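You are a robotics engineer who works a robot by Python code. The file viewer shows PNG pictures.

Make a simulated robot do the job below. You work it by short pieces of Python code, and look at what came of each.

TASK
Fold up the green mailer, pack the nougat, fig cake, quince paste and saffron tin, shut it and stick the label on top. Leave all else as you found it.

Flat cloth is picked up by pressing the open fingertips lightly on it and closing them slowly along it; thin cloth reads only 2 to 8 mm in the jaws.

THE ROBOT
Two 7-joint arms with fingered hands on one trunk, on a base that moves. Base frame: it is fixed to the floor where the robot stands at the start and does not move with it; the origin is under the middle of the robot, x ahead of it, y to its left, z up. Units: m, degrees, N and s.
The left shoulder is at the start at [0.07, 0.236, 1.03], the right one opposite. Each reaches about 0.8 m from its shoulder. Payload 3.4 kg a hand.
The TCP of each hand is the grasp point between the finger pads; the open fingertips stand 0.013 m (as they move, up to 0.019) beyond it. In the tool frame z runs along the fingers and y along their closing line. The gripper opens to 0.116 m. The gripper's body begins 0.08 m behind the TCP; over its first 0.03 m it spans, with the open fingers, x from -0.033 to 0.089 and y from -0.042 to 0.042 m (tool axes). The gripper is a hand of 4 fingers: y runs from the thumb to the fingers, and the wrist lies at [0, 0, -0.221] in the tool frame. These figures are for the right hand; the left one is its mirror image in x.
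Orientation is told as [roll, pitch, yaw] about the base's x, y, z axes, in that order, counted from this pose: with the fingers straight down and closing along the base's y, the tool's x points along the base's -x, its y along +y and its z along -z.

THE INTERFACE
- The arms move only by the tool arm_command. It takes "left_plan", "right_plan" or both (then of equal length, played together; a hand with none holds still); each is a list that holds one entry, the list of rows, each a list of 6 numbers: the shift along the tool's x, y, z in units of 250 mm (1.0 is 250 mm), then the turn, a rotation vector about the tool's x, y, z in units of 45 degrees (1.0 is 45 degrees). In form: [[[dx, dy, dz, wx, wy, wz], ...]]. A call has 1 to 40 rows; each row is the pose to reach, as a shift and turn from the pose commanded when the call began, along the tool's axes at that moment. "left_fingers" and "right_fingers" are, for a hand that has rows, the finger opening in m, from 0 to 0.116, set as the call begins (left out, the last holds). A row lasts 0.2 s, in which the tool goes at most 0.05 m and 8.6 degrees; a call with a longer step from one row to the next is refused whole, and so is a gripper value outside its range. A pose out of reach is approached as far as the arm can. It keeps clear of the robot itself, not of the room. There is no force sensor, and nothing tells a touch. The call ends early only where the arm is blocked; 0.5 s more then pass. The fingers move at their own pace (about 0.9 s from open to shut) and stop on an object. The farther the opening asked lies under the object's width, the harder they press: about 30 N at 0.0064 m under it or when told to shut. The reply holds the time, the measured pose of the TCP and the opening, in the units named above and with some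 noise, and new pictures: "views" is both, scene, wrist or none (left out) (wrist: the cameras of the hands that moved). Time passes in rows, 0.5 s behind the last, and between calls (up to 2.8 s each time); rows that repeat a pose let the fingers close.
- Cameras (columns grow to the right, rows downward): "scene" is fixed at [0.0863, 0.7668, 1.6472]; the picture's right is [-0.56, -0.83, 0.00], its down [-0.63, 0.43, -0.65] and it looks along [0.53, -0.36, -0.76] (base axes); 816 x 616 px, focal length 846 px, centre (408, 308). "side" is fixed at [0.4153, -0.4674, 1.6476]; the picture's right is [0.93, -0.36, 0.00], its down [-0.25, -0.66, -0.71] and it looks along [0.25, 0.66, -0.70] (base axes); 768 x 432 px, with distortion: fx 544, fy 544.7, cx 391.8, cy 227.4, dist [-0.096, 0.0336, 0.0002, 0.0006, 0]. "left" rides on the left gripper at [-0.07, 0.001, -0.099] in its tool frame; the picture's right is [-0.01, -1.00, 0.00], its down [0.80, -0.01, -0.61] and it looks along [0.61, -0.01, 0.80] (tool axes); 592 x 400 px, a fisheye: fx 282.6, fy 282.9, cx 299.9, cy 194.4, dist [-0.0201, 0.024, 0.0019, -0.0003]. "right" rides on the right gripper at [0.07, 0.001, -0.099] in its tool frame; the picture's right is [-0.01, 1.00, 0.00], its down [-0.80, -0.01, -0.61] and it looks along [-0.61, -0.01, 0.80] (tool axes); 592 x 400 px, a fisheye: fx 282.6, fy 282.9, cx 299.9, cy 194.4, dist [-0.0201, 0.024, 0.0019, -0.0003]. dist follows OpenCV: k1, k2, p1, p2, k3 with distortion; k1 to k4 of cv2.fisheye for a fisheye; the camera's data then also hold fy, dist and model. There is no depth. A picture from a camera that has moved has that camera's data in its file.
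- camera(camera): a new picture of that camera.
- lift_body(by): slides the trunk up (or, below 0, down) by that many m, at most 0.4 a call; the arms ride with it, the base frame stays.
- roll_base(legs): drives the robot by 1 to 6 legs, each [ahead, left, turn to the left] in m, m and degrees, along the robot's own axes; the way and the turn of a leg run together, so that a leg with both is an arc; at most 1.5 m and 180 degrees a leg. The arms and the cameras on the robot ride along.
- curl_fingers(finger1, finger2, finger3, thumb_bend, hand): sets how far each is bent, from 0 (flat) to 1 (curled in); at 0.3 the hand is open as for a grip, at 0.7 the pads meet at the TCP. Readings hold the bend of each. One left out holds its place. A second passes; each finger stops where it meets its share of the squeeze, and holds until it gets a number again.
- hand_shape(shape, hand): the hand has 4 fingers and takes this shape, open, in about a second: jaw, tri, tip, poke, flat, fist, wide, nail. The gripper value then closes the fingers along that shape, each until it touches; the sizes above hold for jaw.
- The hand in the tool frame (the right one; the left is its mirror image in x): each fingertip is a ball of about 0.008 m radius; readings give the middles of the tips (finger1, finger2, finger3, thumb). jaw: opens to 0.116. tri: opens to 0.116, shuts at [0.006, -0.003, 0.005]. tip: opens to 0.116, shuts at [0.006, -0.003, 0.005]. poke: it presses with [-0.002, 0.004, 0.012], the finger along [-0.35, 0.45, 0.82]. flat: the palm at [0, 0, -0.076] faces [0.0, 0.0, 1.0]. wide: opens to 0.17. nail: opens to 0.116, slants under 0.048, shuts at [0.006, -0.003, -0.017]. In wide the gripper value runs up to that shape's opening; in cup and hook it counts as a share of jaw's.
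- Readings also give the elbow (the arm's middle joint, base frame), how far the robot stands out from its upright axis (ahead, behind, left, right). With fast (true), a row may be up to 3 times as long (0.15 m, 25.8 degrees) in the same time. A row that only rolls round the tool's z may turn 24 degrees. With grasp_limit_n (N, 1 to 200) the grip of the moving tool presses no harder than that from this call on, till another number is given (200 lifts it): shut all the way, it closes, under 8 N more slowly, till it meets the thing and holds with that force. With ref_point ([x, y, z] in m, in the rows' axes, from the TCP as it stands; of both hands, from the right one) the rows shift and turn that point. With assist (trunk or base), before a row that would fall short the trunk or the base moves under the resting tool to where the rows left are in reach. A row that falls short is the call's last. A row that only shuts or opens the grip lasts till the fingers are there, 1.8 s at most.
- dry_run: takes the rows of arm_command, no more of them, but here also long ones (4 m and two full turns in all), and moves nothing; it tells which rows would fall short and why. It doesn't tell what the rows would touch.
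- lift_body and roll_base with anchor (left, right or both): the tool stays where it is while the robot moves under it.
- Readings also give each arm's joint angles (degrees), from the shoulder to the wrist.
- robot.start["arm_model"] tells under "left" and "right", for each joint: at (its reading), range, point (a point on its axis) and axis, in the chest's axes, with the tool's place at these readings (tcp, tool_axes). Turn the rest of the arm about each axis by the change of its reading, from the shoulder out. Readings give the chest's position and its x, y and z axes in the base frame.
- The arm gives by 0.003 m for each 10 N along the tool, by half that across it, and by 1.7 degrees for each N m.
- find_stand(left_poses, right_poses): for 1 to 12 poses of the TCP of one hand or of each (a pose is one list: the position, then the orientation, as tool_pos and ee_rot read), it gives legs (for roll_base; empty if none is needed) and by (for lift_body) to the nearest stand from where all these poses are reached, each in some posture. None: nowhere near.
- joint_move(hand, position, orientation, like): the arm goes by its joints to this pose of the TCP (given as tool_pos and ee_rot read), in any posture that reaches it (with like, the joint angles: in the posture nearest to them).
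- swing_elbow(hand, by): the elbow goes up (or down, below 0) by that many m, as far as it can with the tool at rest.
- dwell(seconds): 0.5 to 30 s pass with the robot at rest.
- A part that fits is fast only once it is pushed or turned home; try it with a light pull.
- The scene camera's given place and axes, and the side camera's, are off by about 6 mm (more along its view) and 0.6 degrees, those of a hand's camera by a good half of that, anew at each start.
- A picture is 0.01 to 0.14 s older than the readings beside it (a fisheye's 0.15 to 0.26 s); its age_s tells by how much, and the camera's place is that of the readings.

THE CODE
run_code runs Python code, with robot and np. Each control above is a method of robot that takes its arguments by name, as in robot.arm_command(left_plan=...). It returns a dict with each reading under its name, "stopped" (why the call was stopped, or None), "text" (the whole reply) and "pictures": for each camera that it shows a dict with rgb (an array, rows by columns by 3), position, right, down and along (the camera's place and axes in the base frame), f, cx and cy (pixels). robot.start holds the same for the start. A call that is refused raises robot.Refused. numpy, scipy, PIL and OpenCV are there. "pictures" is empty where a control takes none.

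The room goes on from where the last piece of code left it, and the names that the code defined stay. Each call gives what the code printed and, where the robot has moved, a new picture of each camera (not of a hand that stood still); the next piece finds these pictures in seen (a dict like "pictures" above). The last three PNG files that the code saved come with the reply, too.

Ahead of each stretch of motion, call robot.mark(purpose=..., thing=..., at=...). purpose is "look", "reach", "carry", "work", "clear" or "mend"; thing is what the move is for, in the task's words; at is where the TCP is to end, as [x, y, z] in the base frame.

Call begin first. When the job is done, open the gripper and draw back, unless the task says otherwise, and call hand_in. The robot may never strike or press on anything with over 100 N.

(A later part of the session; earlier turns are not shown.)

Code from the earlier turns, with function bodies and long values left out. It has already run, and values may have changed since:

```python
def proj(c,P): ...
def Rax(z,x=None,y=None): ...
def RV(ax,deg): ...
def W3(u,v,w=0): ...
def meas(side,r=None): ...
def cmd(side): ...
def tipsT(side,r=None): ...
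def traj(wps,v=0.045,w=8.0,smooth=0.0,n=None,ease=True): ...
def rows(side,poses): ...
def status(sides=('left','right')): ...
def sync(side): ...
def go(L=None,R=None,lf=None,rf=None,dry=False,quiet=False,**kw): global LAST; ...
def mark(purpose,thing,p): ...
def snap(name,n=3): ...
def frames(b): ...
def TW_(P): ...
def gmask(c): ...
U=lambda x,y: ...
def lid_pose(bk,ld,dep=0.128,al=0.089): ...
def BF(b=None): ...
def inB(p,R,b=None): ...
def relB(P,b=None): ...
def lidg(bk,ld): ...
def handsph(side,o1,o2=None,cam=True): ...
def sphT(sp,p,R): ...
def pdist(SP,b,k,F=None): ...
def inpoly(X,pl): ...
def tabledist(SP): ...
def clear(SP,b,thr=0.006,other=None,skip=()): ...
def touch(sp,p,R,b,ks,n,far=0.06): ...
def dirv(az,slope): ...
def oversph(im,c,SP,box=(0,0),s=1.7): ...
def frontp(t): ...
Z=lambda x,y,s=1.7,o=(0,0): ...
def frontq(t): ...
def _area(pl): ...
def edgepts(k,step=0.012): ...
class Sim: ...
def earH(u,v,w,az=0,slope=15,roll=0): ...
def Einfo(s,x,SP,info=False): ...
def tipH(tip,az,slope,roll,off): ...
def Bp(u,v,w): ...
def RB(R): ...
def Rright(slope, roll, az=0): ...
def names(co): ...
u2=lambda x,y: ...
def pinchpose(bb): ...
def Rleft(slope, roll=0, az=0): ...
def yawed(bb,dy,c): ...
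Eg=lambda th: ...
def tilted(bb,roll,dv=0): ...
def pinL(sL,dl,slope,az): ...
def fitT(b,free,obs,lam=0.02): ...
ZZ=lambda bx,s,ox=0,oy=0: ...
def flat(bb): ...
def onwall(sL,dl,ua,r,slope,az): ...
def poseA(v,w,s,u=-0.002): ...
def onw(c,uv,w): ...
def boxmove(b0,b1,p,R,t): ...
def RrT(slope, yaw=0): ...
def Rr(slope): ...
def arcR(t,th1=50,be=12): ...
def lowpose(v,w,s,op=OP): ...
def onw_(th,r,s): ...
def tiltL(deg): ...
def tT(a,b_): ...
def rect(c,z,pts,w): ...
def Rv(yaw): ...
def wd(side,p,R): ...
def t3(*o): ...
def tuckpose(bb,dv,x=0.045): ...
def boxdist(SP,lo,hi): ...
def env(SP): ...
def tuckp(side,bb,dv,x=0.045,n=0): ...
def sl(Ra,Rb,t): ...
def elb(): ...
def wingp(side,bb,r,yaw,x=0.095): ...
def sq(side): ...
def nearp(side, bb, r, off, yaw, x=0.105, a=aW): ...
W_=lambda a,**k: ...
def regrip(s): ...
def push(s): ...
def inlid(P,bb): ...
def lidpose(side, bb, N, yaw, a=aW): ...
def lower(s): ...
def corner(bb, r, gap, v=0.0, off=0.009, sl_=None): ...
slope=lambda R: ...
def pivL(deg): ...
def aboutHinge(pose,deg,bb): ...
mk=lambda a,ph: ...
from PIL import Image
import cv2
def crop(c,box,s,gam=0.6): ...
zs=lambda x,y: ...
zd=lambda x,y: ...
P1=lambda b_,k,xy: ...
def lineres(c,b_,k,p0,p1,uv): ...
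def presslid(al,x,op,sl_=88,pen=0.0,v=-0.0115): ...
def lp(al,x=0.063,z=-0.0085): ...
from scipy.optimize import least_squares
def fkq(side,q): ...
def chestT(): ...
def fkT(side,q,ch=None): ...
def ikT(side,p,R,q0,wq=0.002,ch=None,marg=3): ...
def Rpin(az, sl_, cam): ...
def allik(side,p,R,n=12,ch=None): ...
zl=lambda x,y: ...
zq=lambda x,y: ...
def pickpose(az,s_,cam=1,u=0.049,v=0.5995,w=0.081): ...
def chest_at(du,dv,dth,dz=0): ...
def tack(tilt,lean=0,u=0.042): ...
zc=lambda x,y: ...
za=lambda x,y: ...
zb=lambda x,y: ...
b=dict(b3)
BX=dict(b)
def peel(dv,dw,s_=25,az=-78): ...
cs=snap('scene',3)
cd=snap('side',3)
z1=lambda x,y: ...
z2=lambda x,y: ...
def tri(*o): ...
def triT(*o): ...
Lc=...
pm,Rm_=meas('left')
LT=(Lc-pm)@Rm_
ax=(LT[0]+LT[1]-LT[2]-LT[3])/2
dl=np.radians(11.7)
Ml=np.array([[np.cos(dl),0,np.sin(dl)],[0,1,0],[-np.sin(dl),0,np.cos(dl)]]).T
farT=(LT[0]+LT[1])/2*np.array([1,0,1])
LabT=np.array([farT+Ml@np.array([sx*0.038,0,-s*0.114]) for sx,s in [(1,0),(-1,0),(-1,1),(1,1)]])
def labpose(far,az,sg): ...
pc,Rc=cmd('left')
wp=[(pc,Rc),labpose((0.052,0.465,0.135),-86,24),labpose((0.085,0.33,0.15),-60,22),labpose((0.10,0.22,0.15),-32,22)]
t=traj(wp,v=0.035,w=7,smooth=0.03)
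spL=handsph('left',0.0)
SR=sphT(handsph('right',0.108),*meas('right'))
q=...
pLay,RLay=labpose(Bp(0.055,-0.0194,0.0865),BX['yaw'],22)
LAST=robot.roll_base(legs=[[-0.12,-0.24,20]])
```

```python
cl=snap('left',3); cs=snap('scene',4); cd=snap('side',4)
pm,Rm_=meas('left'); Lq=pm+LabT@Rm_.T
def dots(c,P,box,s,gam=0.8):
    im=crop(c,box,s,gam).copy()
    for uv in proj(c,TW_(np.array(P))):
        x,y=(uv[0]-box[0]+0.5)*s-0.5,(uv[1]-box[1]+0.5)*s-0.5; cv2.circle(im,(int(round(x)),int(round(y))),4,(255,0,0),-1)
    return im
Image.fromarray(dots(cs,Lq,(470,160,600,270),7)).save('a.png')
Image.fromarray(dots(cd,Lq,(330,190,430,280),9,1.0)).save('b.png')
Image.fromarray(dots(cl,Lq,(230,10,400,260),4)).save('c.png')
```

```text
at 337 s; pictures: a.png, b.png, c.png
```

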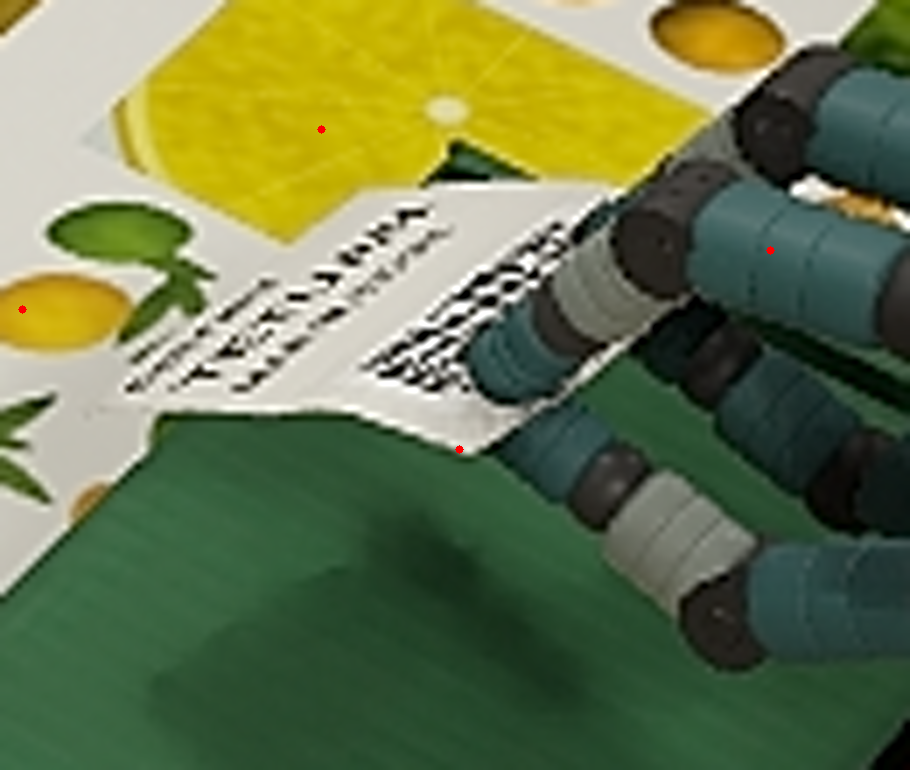

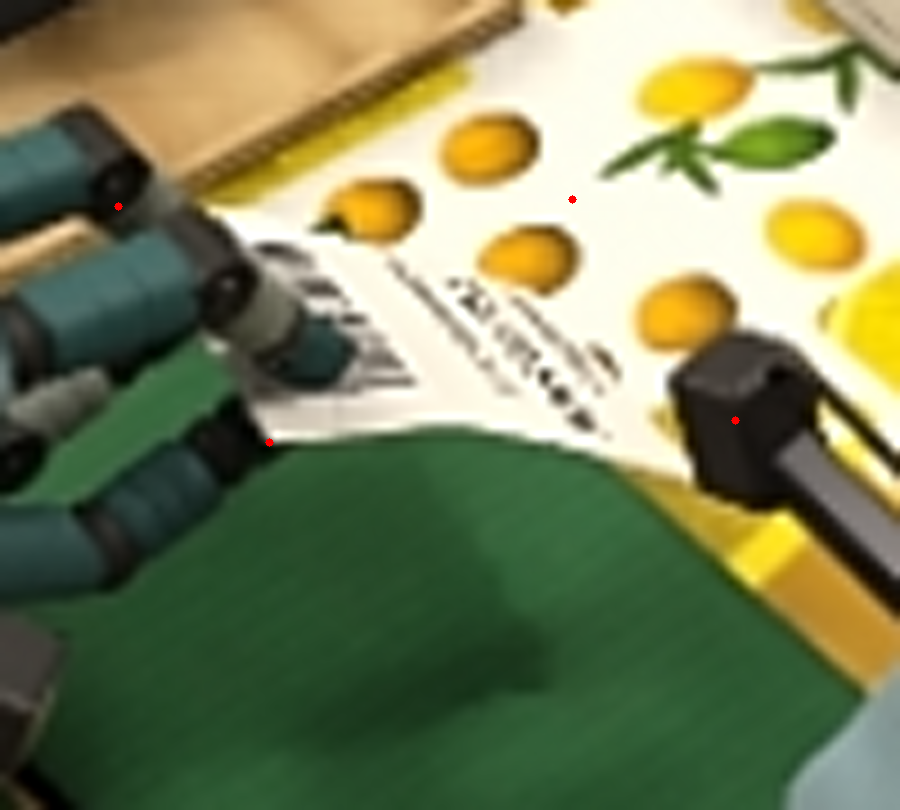

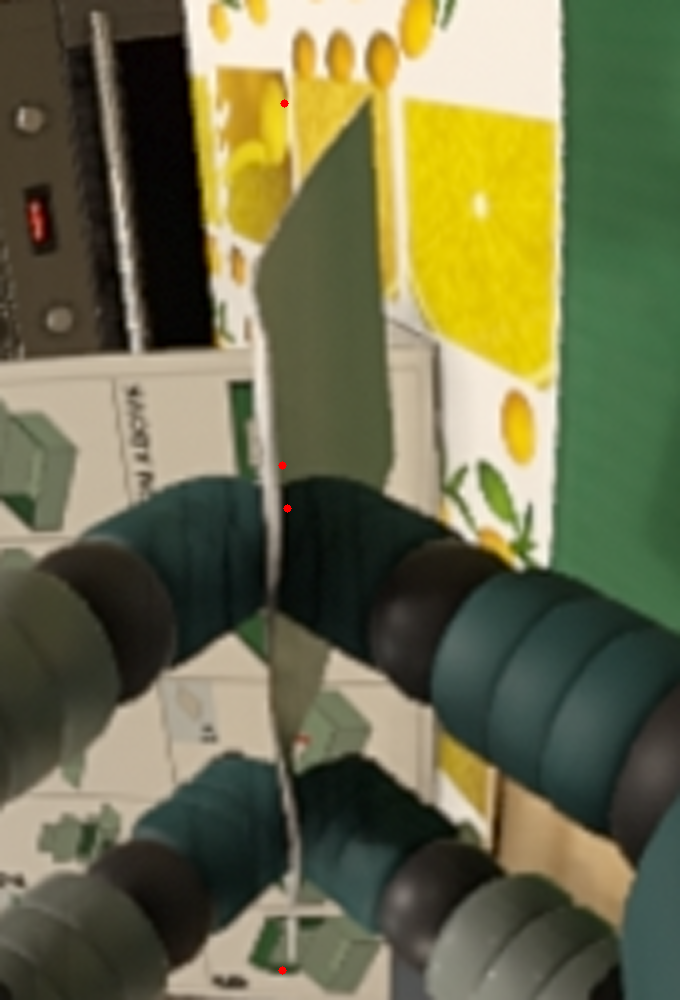

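```python
z3=lambda x,y:np.array([470+(x+0.5)/7-0.5,160+(y+0.5)/7-0.5]); z4=lambda x,y:np.array([230+(x+0.5)/4-0.5,10+(y+0.5)/4-0.5]); z5=lambda x,y:np.array([330+(x+0.5)/9-0.5,190+(y+0.5)/9-0.5])
A_l=triT((cs,z3(88,408)),(cl,z4(393,468))); B_l=triT((cs,z3(360,190)),(cl,z4(372,92)))
print(A_l,B_l,np.linalg.norm(A_l-B_l)); print(np.round((np.array([A_l,B_l])-pm)@Rm_,4)); print(np.round(Lq,4))
print(np.degrees(np.arctan2(-(A_l-B_l)[0],(A_l-B_l)[1])), np.degrees(np.arctan2(-(Lq[0]-Lq[1])[0],(Lq[0]-Lq[1])[1])))
Image.fromarray(dots(cd,[A_l,B_l],(330,190,430,280),9,1.0)).save('b.png')
F=frames(b); print(np.round(F['lid'],4))
for x in (0,0.02,0.075,0.13,0.1505): print(x,np.round(P1(b,'lid',(x,0)),4))
```

```text
res px [0.3 0.1]
  res px [0.3 0.1]
[-0.0062  0.2018  0.1324] [-0.0165  0.1273  0.1382] 0.0754319560928921
[[ 0.0157 -0.0217  0.1048]
 [-0.0584 -0.0142  0.0929]]
[[ 0.0089  0.203   0.1499]
 [-0.0074  0.1288  0.15  ]
 [-0.1105  0.1515  0.1931]
 [-0.0942  0.2257  0.193 ]]
-7.871529700355731 -12.37796513464257
[[-0.9997  0.0011  0.025   0.0011]
 [ 0.0011  1.     -0.      0.1685]
 [-0.025   0.     -0.9997  0.0849]
 [ 0.      0.      0.      1.    ]]
0 [0.0011 0.1685 0.0849]
0.02 [-0.0189  0.1685  0.0844]
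0.075 [-0.0739  0.1686  0.083 ]
0.13 [-0.1289  0.1686  0.0817]
0.1505 [-0.1493  0.1687  0.0811]
at 337 s; pictures: b.png
```

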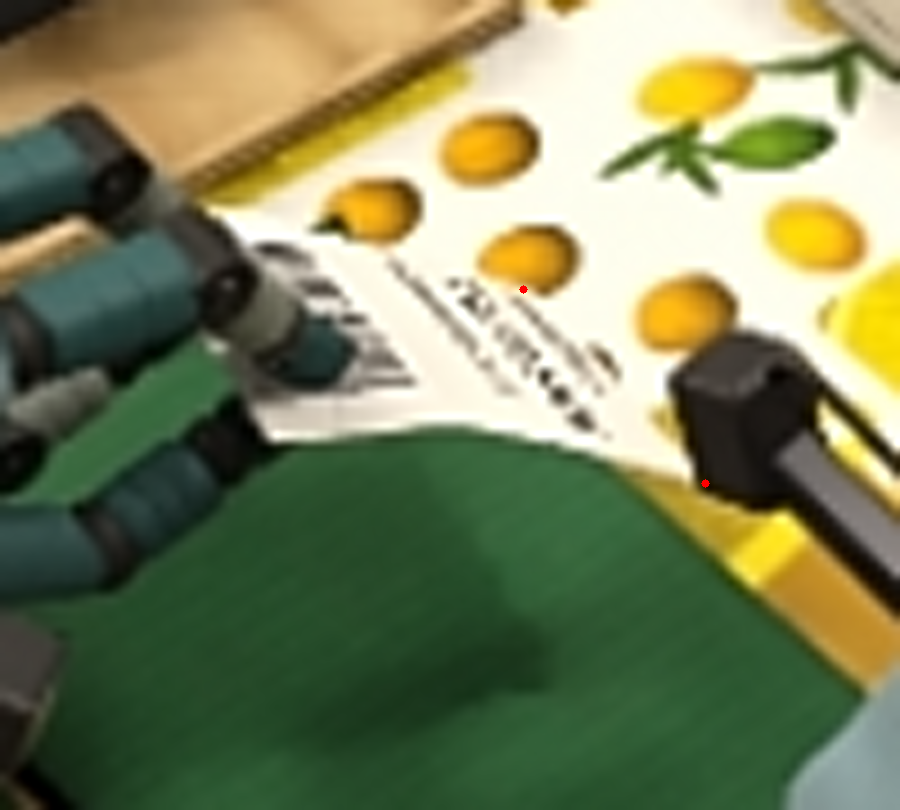

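```python
aL=Ml[:,2]; cenT=farT-0.1014*aL
def pinchpose(u,w,sg,v=0.149,az=0.0):
    R=Rpin(az,sg,1)@Ml.T; return np.array([u,v,w])-R@cenT,R
wL=[cmd('left'),pinchpose(-0.094,0.160,22),pinchpose(-0.0955,0.141,22),pinchpose(-0.102,0.132,23),pinchpose(-0.108,0.123,24)]
tL=traj(wL[:2],v=0.02,w=4)+traj(wL[1:],v=0.01,ease=False); print(len(tL))
RV0=Rax([0,0,-1],x=[0,1,0])
def Rpress(u,v,w,lean=0): 
    R=RV([0,1,0],lean)@RV0; return np.array([u,v,w])-0.005*R[:,2],R
wR=[cmd('right'),(np.array([-0.05,0.07,0.19]),sl(cmd('right')[1],RV0,0.6)),Rpress(-0.026,0.149,0.17),Rpress(-0.029,0.149,0.125)]
tR=traj(wR,smooth=0.02,n=len(tL))
spL=handsph('left',0.0); spR=handsph('right',0.008)
def hh(SP,SR): return (np.linalg.norm(SP[:,None,:3]-SR[None,:,:3],axis=2)-SP[:,None,3]-SR[None,:,3]).min()
bl,bh=(b['u']-0.087,b['v']-0.118,0),(b['u']+0.078,b['v']+0.118,0.0865)
for (p,R),(p2,R2) in zip(tL,tR):
    SP=sphT(spL,p,R); SR=sphT(spR,p2,R2)
    print(np.round(p,3),'box',round(boxdist(SP,bl,bh)*1000),'LR',round(hh(SP,SR)*1000),np.round(p2,3))
for op in (0,0.014,0.03):
    SP=sphT(handsph('left',op),*tL[-1]); print(op,'box',round(boxdist(SP,bl,bh)*1000),'LR',round(hh(SP,sphT(spR,*Rpress(-0.031,0.149,0.092)))*1000))
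print(robot.dry_run(left_plan=[rows('left',tL)],right_plan=[rows('right',tR)])['text'][:400])
print(np.round(ikT('left',*tL[-1],LAST['left_joint angles'])[0]),np.round(ikT('right',*Rpress(-0.031,0.149,0.092),LAST['right_joint angles'])[0]))
```

```text
10
[-0.096  0.179  0.187] box 67 LR 103 [-0.103 -0.021  0.189]
[-0.097  0.17   0.179] box 59 LR 74 [-0.09   0.002  0.189]
[-0.098  0.16   0.172] box 52 LR 57 [-0.077  0.025  0.189]
[-0.098  0.151  0.165] box 45 LR 49 [-0.063  0.047  0.19 ]
[-0.098  0.146  0.162] box 42 LR 25 [-0.052  0.071  0.188]
[-0.099  0.146  0.154] box 33 LR 17 [-0.043  0.095  0.185]
[-0.1    0.146  0.146] box 25 LR 26 [-0.035  0.12   0.18 ]
[-0.103  0.146  0.138] box 19 LR 29 [-0.029  0.142  0.168]
[-0.108  0.146  0.132] box 12 LR 27 [-0.028  0.149  0.143]
[-0.112  0.146  0.125] box 6 LR 28 [-0.029  0.149  0.13 ]
0 box 6 LR 14
0.014 box 1 LR 10
0.03 box -3 LR 9
every row is in reach
left fingertips at the last pose, as now bent (base frame): [[0.616, 0.16, 0.879], [0.596, 0.193, 0.88], [0.592, 0.192, 0.87], [0.611, 0.159, 0.869]]
right fingertips at the last pose, as now bent (base frame): [[0.685, 0.223, 0.876], [0.697, 0.187, 0.876], [0.674, 0.18, 0.876], [0.662, 0.216, 0.876]]
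[  86.   13. -119.  116.    8.  -90.  111.] [ 80.   9. -84.  58.  79. -88.  68.]
at 337 s; pictures: scene, side
```

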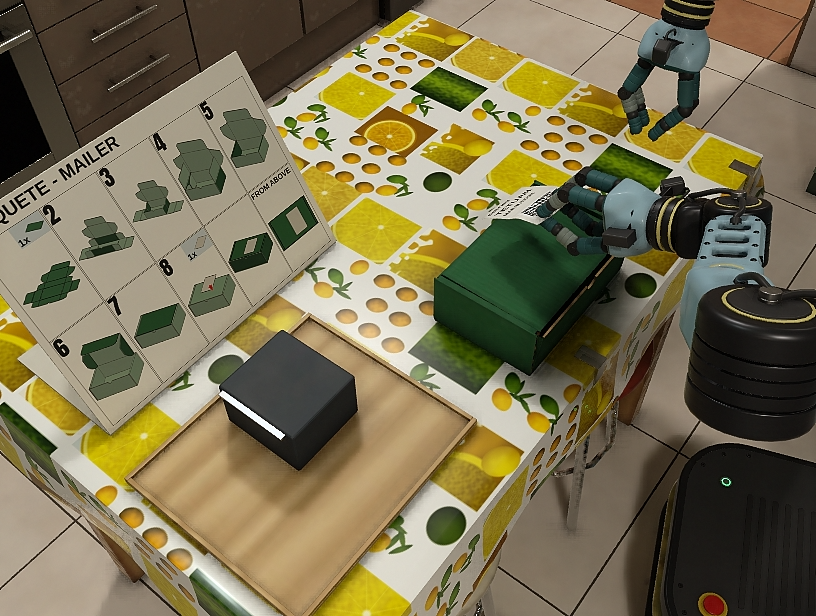

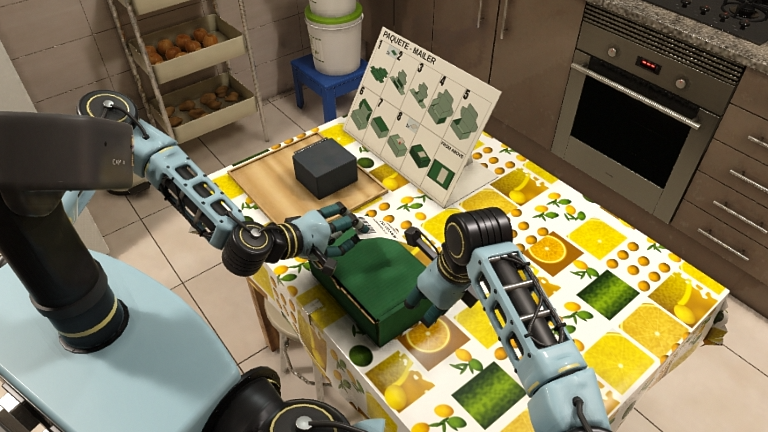

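```python
wL=[cmd('left'),pinchpose(-0.094,0.160,22),pinchpose(-0.0955,0.141,22),pinchpose(-0.101,0.133,24),pinchpose(-0.1075,0.125,26)]
tL=traj(wL[:2],v=0.02,w=4)+traj(wL[1:],v=0.01,ease=False)
wR=[cmd('right'),(np.array([-0.035,0.07,0.19]),sl(cmd('right')[1],RV0,0.6)),Rpress(-0.022,0.149,0.17),Rpress(-0.028,0.149,0.125)]
tR=traj(wR,smooth=0.02,n=len(tL))
print(min(hh(sphT(spL,*a),sphT(spR,*c)) for a,c in zip(tL,tR)))
mark('carry','label',tL[-1][0])
go(L=tL,R=tR,quiet=True); status()
cl=snap('left',3); cs=snap('scene',4); cd=snap('side',4); cr=snap('right',3)
TG=np.array([[-0.0155,0.187,0.085],[-0.0155,0.111,0.085],[-0.1295,0.111,0.082],[-0.1295,0.187,0.082]])
Image.fromarray(dots(cs,TG,(470,160,640,320),5)).save('a.png')
Image.fromarray(dots(cr,TG,(50,0,550,400),2)).save('b.png')
Image.fromarray(dots(cl,TG,(150,0,500,300),3)).save('c.png')
```

```text
0.026261859218609927
L at [-0.1129  0.1469  0.1263] err mm [-1.   0.9 -0.8] deg [-0.3 -0.1  0.2] w 0.0 q [87, 14, -117, 117, 11, -89, 110]
R at [-0.0283  0.1505  0.1296] err mm [-0.3  1.5 -0.4] deg [-0.1  0.  -0.1] w 0.0069 q [82, 10, -82, 59, 80, -92, 68]
at 339 s; pictures: scene, right, left, side, a.png, b.png, c.png
```

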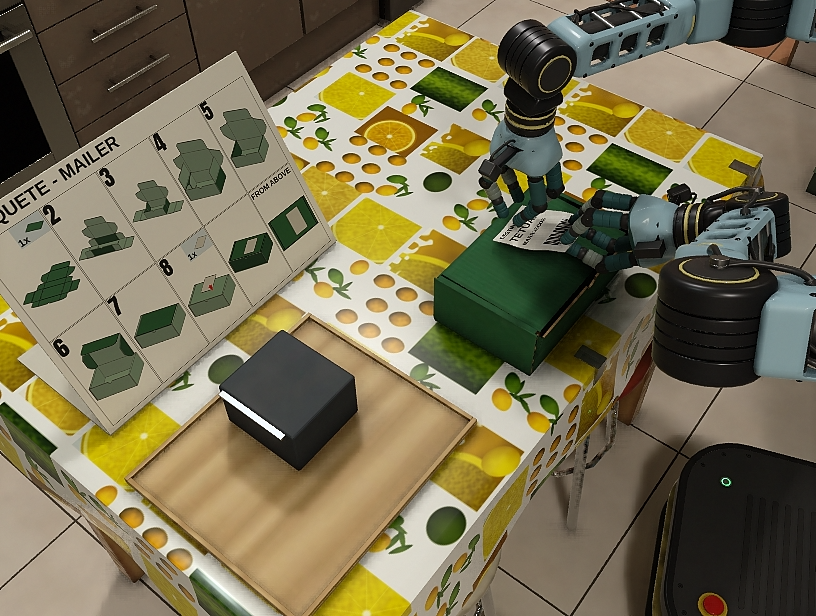

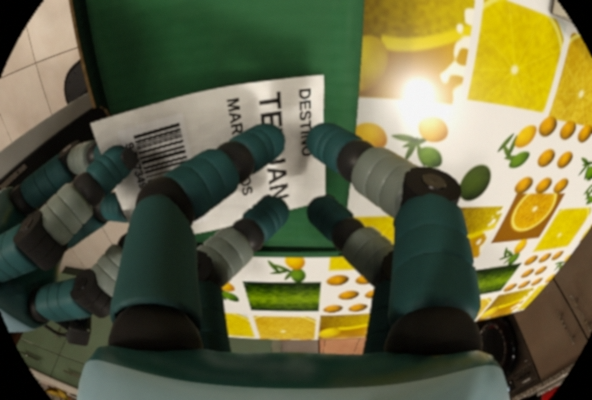

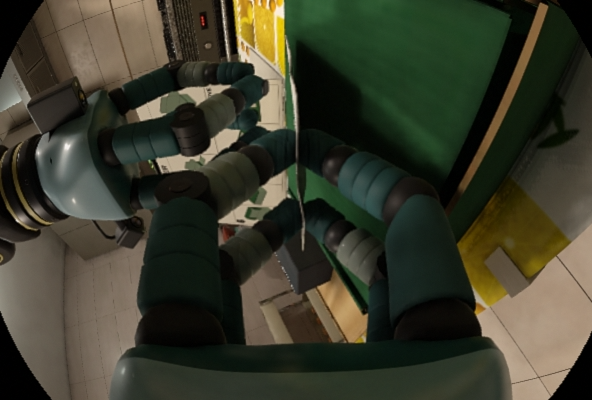

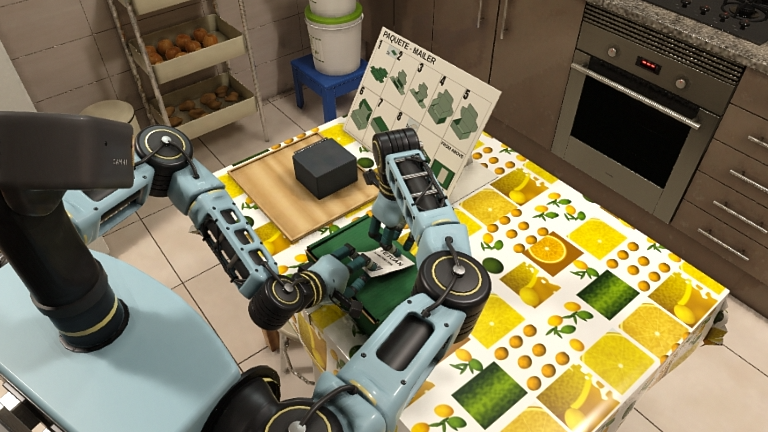

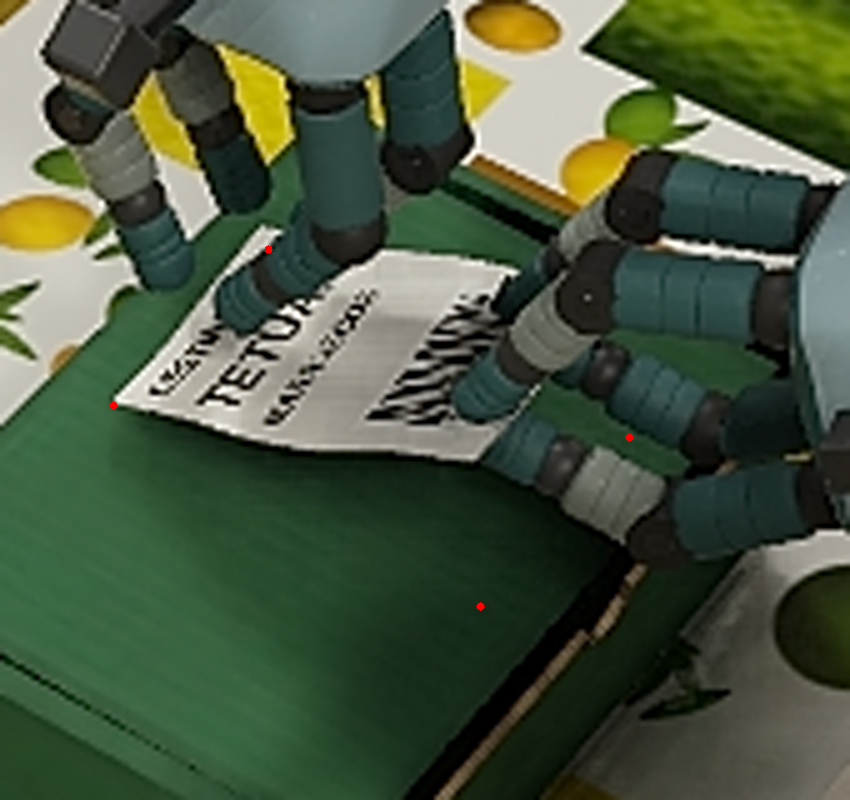

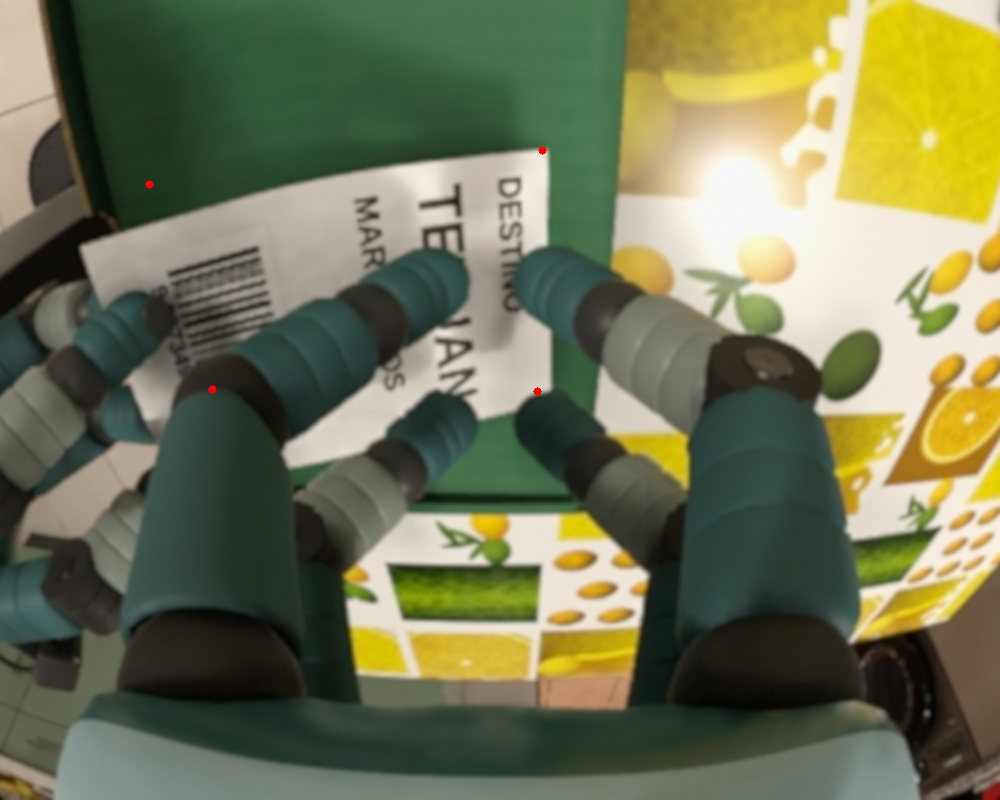

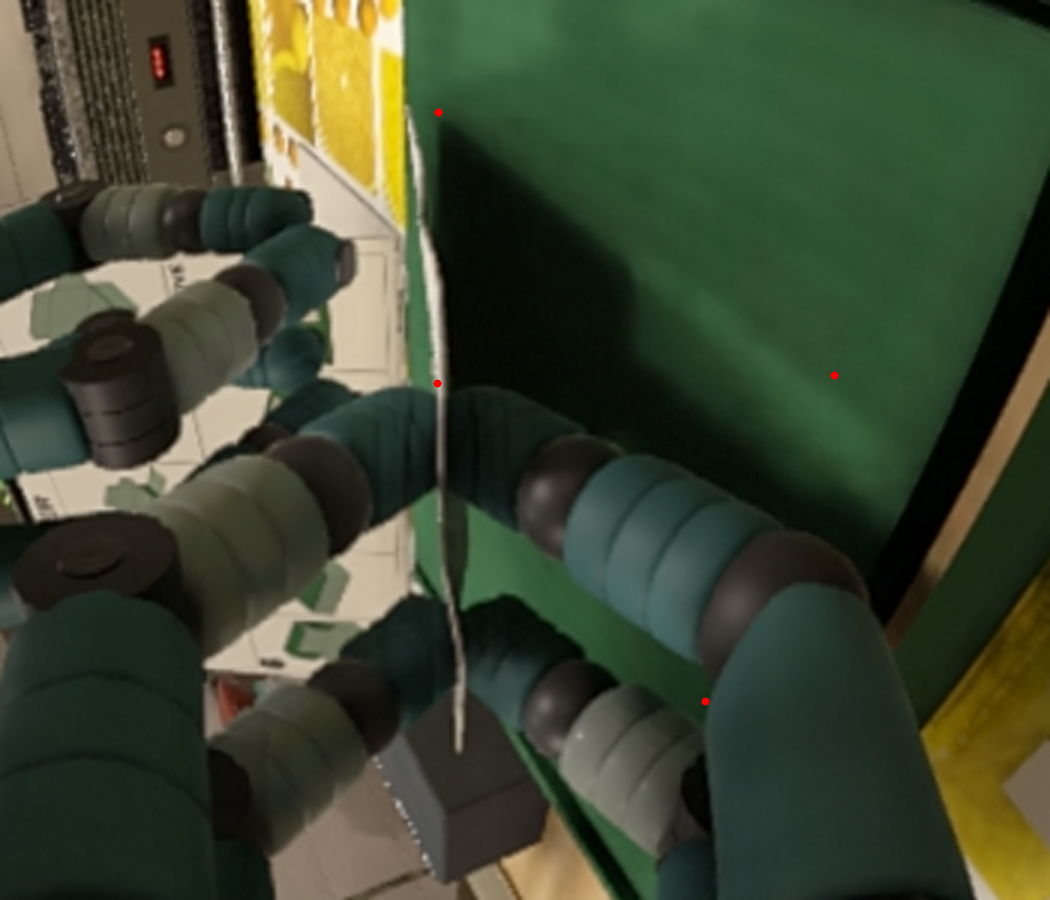

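```python
pT=Rpress(-0.031,0.148,0.0905)
tR=traj([cmd('right'),Rpress(-0.031,0.148,0.100)],v=0.015,ease=False)+[Rpress(-0.031,0.148,0.095),pT,pT]
pl,Rl=cmd('left'); n=len(tR); tL=[(pl+np.array([0.0045,0,-0.0005])*min(1,(i+1)/(n-1)),Rl) for i in range(n)]
mark('work','label',pT[0])
go(L=tL,R=tR,quiet=True); status(); print(np.round(tipsT('right'),4),LAST['right_bend'])
cl=snap('left',3); cs=snap('scene',4); cr=snap('right',3)
Image.fromarray(dots(cs,TG,(470,160,640,320),5)).save('a.png')
Image.fromarray(dots(cr,TG,(0,0,500,400),2)).save('b.png')
Image.fromarray(dots(cl,TG,(150,0,500,300),3,0.6)).save('c.png')
```

```text
L at [-0.1079  0.1478  0.1264] err mm [-0.5  1.8 -0.2] deg [ 0.  -0.1  0. ] w 0.0 q [87, 13, -117, 116, 11, -88, 110]
R at [-0.0302  0.1479  0.0997] err mm [ 0.8 -0.1  4.2] deg [ 0.1 -0.3 -0.2] w 0.0072 q [79, 10, -82, 59, 78, -89, 69]
[[-0.0185  0.1663  0.0959]
 [-0.0191  0.1295  0.0959]
 [-0.042   0.1289  0.0949]
 [-0.042   0.1674  0.0946]] [0.67, 0.68, 0.67, 0.68]
at 341 s; pictures: scene, right, left, side, a.png, b.png, c.png
```

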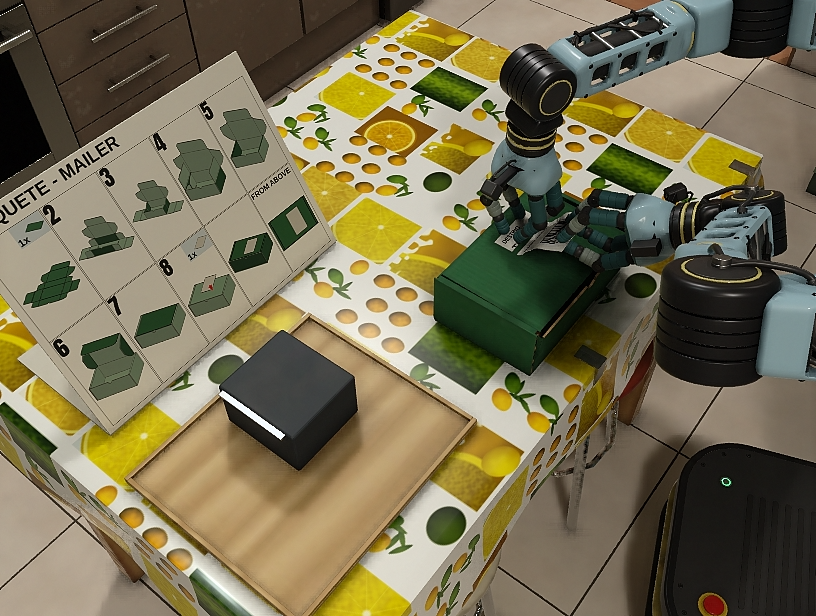

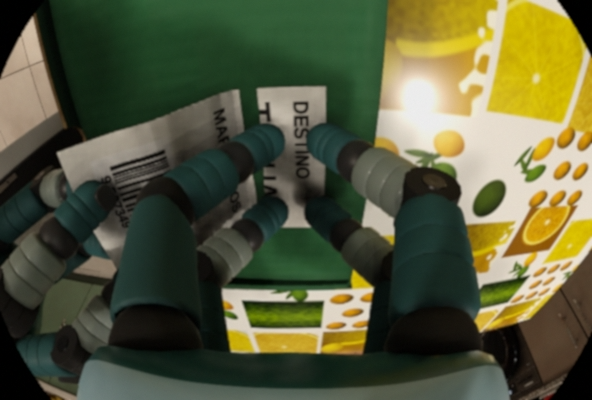

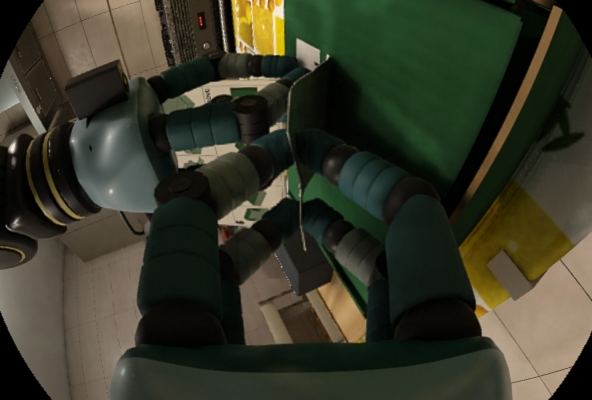

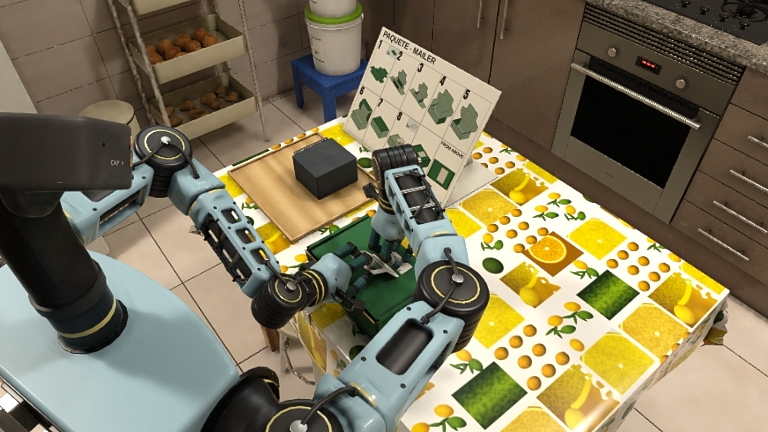

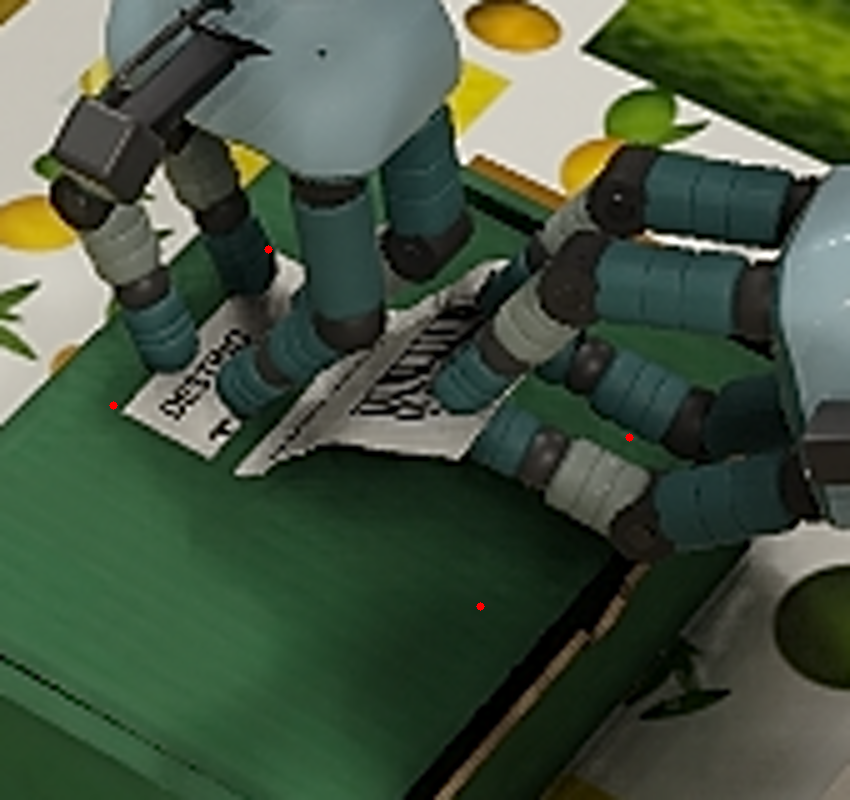

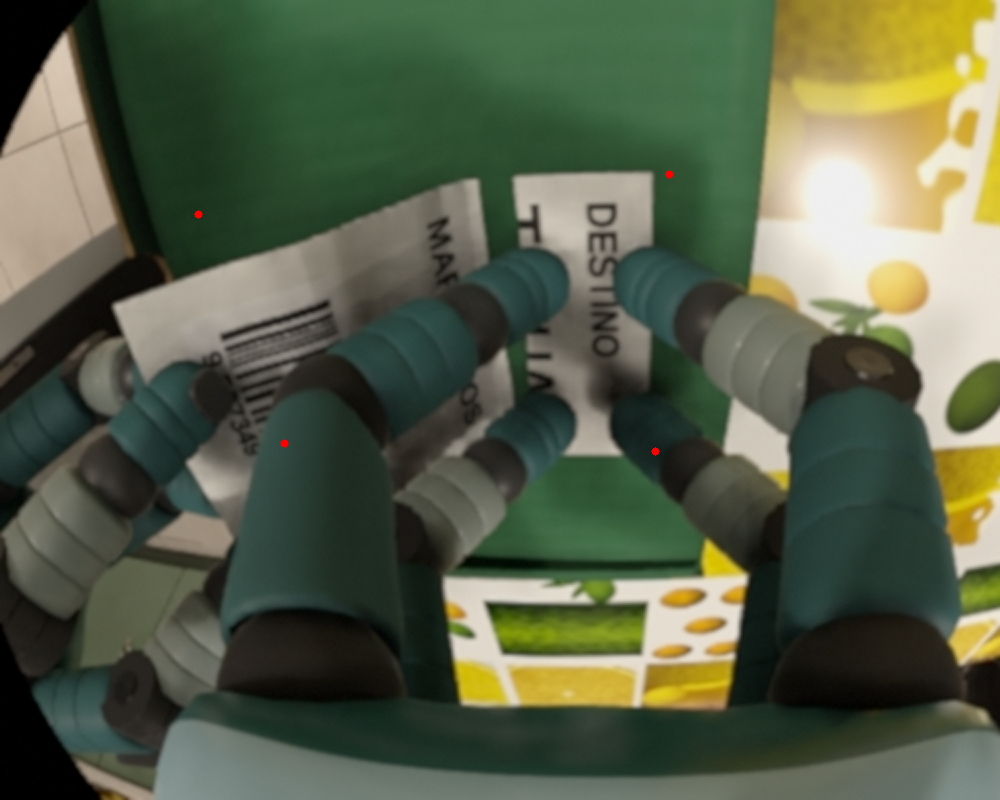

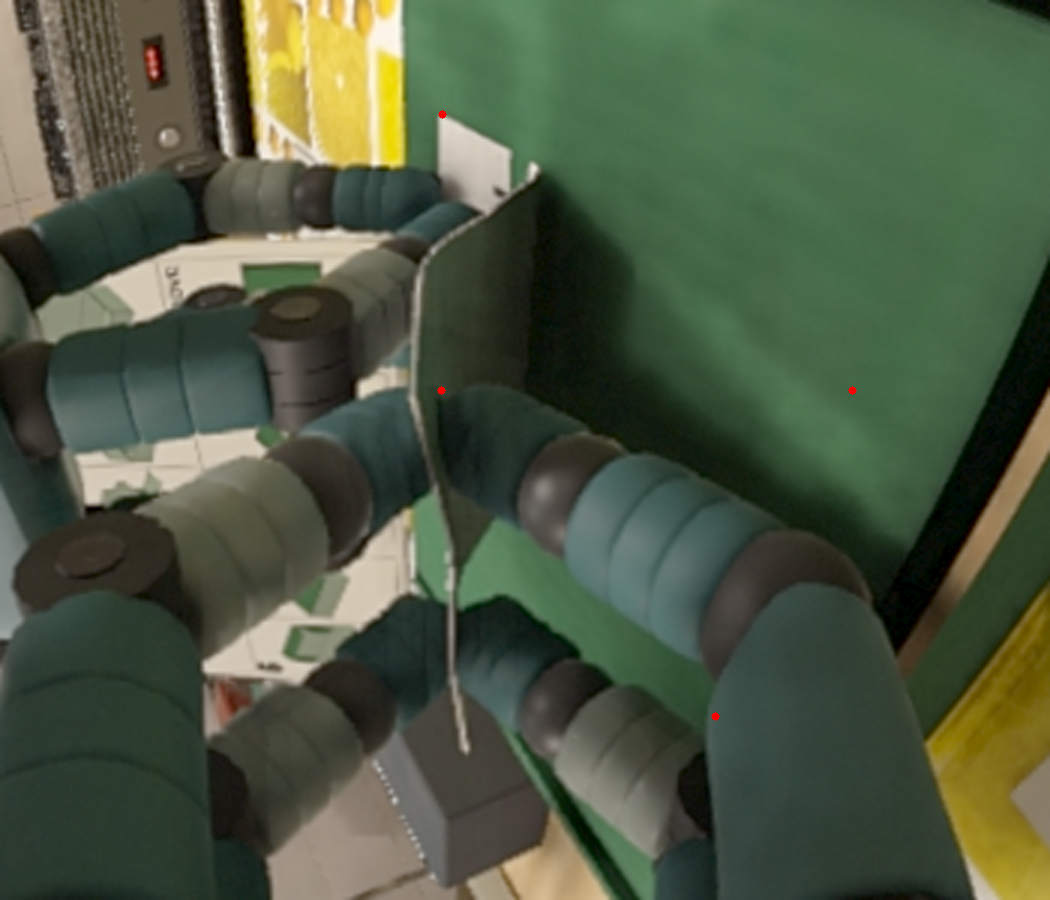

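```python
pl,Rl=cmd('left')
Rrest=Rpin(-12,30,1)
wL=[(pl,Rl),(pl+np.array([-0.022,0,0.0]),Rl),(pl+np.array([-0.05,0.004,0.008]),Rl),(np.array([-0.185,0.22,0.17]),sl(Rl,Rrest,0.5)),(np.array([-0.19,0.33,0.19]),Rrest)]
tL=[(pl,Rl)]+traj(wL[:3],v=0.015,ease=False)+traj(wL[2:],v=0.04,smooth=0.02)
spO=handsph('left',0.016); SRn=sphT(spR,*meas('right'))
print([(round(boxdist(sphT(spO,p,R),bl,bh)*1000),round(hh(sphT(spO,p,R),SRn)*1000)) for p,R in tL])
r=robot.dry_run(left_plan=[rows('left',tL)]); print(r['text'][:200])
if r['text'].startswith('every'):
    mark('clear','label',tL[-1][0])
    go(L=tL,lf=0.016,quiet=True); status()
    cs=snap('scene',4); cr=snap('right',3); cd=snap('side',3)
    Image.fromarray(dots(cs,TG,(470,160,640,320),5)).save('a.png')
    Image.fromarray(dots(cr,TG,(0,0,500,400),2)).save('b.png')
    Image.fromarray(dots(cd,TG,(300,200,440,340),6)).save('c.png')
```

```text
[(4, 5), (6, 17), (9, 30), (14, 43), (20, 55), (31, 66), (51, 83), (67, 102), (76, 124), (84, 141), (91, 151)]
left hand would fall short: row 8, 9 (row 8: joint 4 at its end (1 is at the shoulder); short by 0.004 m and 0.0 degrees; another posture of the arm reaches the last pose; with assist the robot looks
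at 341 s; pictures: scene, side
```

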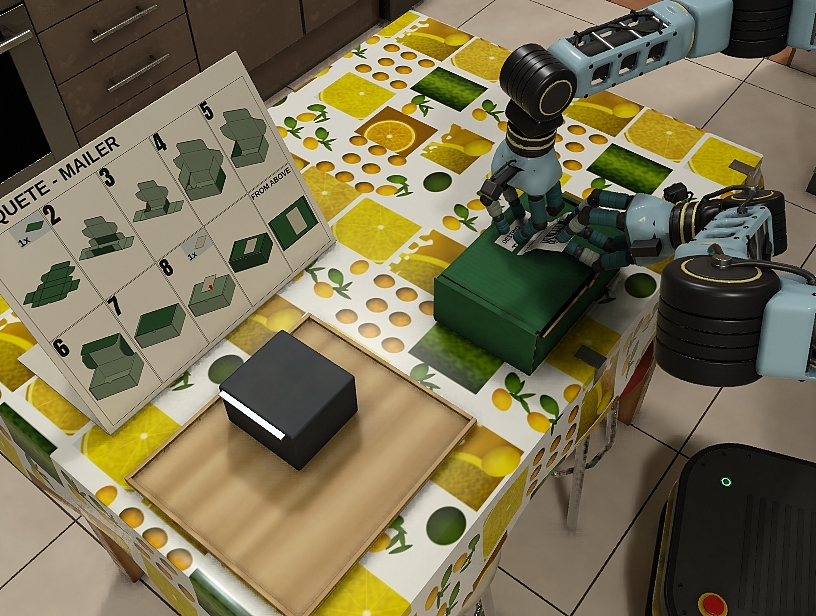

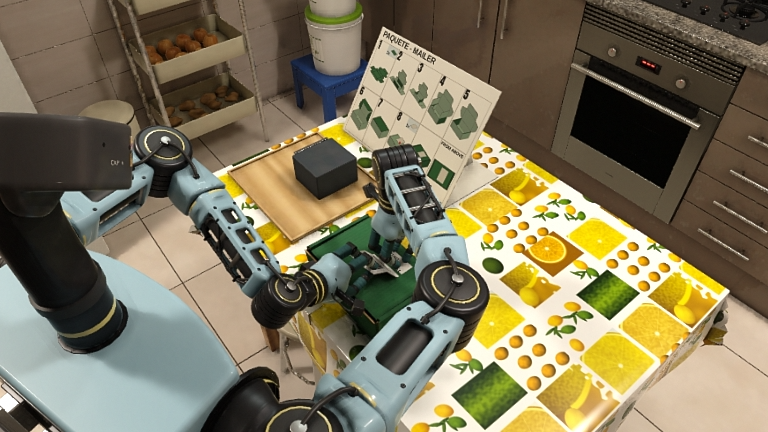

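```python
Rrest=Rpin(-5,28,1)
wL=[(pl,Rl),(pl+np.array([-0.022,0,0.0]),Rl),(pl+np.array([-0.048,0.004,0.008]),Rl),(np.array([-0.155,0.24,0.16]),sl(Rl,Rrest,0.5)),(np.array([-0.12,0.36,0.18]),Rrest)]
tL=[(pl,Rl)]+traj(wL[:3],v=0.015,ease=False)+traj(wL[2:],v=0.04,smooth=0.02)
print([(round(boxdist(sphT(spO,p,R),bl,bh)*1000),round(hh(sphT(spO,p,R),SRn)*1000)) for p,R in tL])
r=robot.dry_run(left_plan=[rows('left',tL)]); print(r['text'][:200])
if r['text'].startswith('every'):
    mark('clear','label',tL[-1][0])
    go(L=tL,lf=0.016,quiet=True); status()
    cs=snap('scene',4); cr=snap('right',3); cd=snap('side',3)
    Image.fromarray(dots(cs,TG,(470,160,640,320),5)).save('a.png')
    Image.fromarray(dots(cr,TG,(0,0,500,400),2)).save('b.png')
    Image.fromarray(dots(cd,TG,(300,200,440,340),6)).save('c.png')
```

```text
[(4, 5), (6, 17), (8, 29), (14, 41), (20, 54), (25, 57), (35, 60), (44, 75), (50, 88), (55, 93), (71, 108), (83, 119)]
every row is in reach
left fingertips at the last pose, as now bent (base frame): [[0.538, 0.358, 0.935], [0.529, 0.395, 0.933], [0.524, 0.394, 0.924], [0.533, 0.357, 0.925]]
L at [-0.1221  0.3626  0.1804] err mm [-2.1  2.6  0.4] deg [-0.1 -0.2 -0.1] w 0.0103 q [105, 70, -125, 125, 12, -29, 82]
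R at [-0.0336  0.1498  0.1011] err mm [-2.6  1.8  5.6] deg [-0.  -0.2 -0.1] w 0.0094 q [79, 10, -83, 60, 78, -89, 69]
at 344 s; pictures: scene, left, side, a.png, b.png, c.png
```

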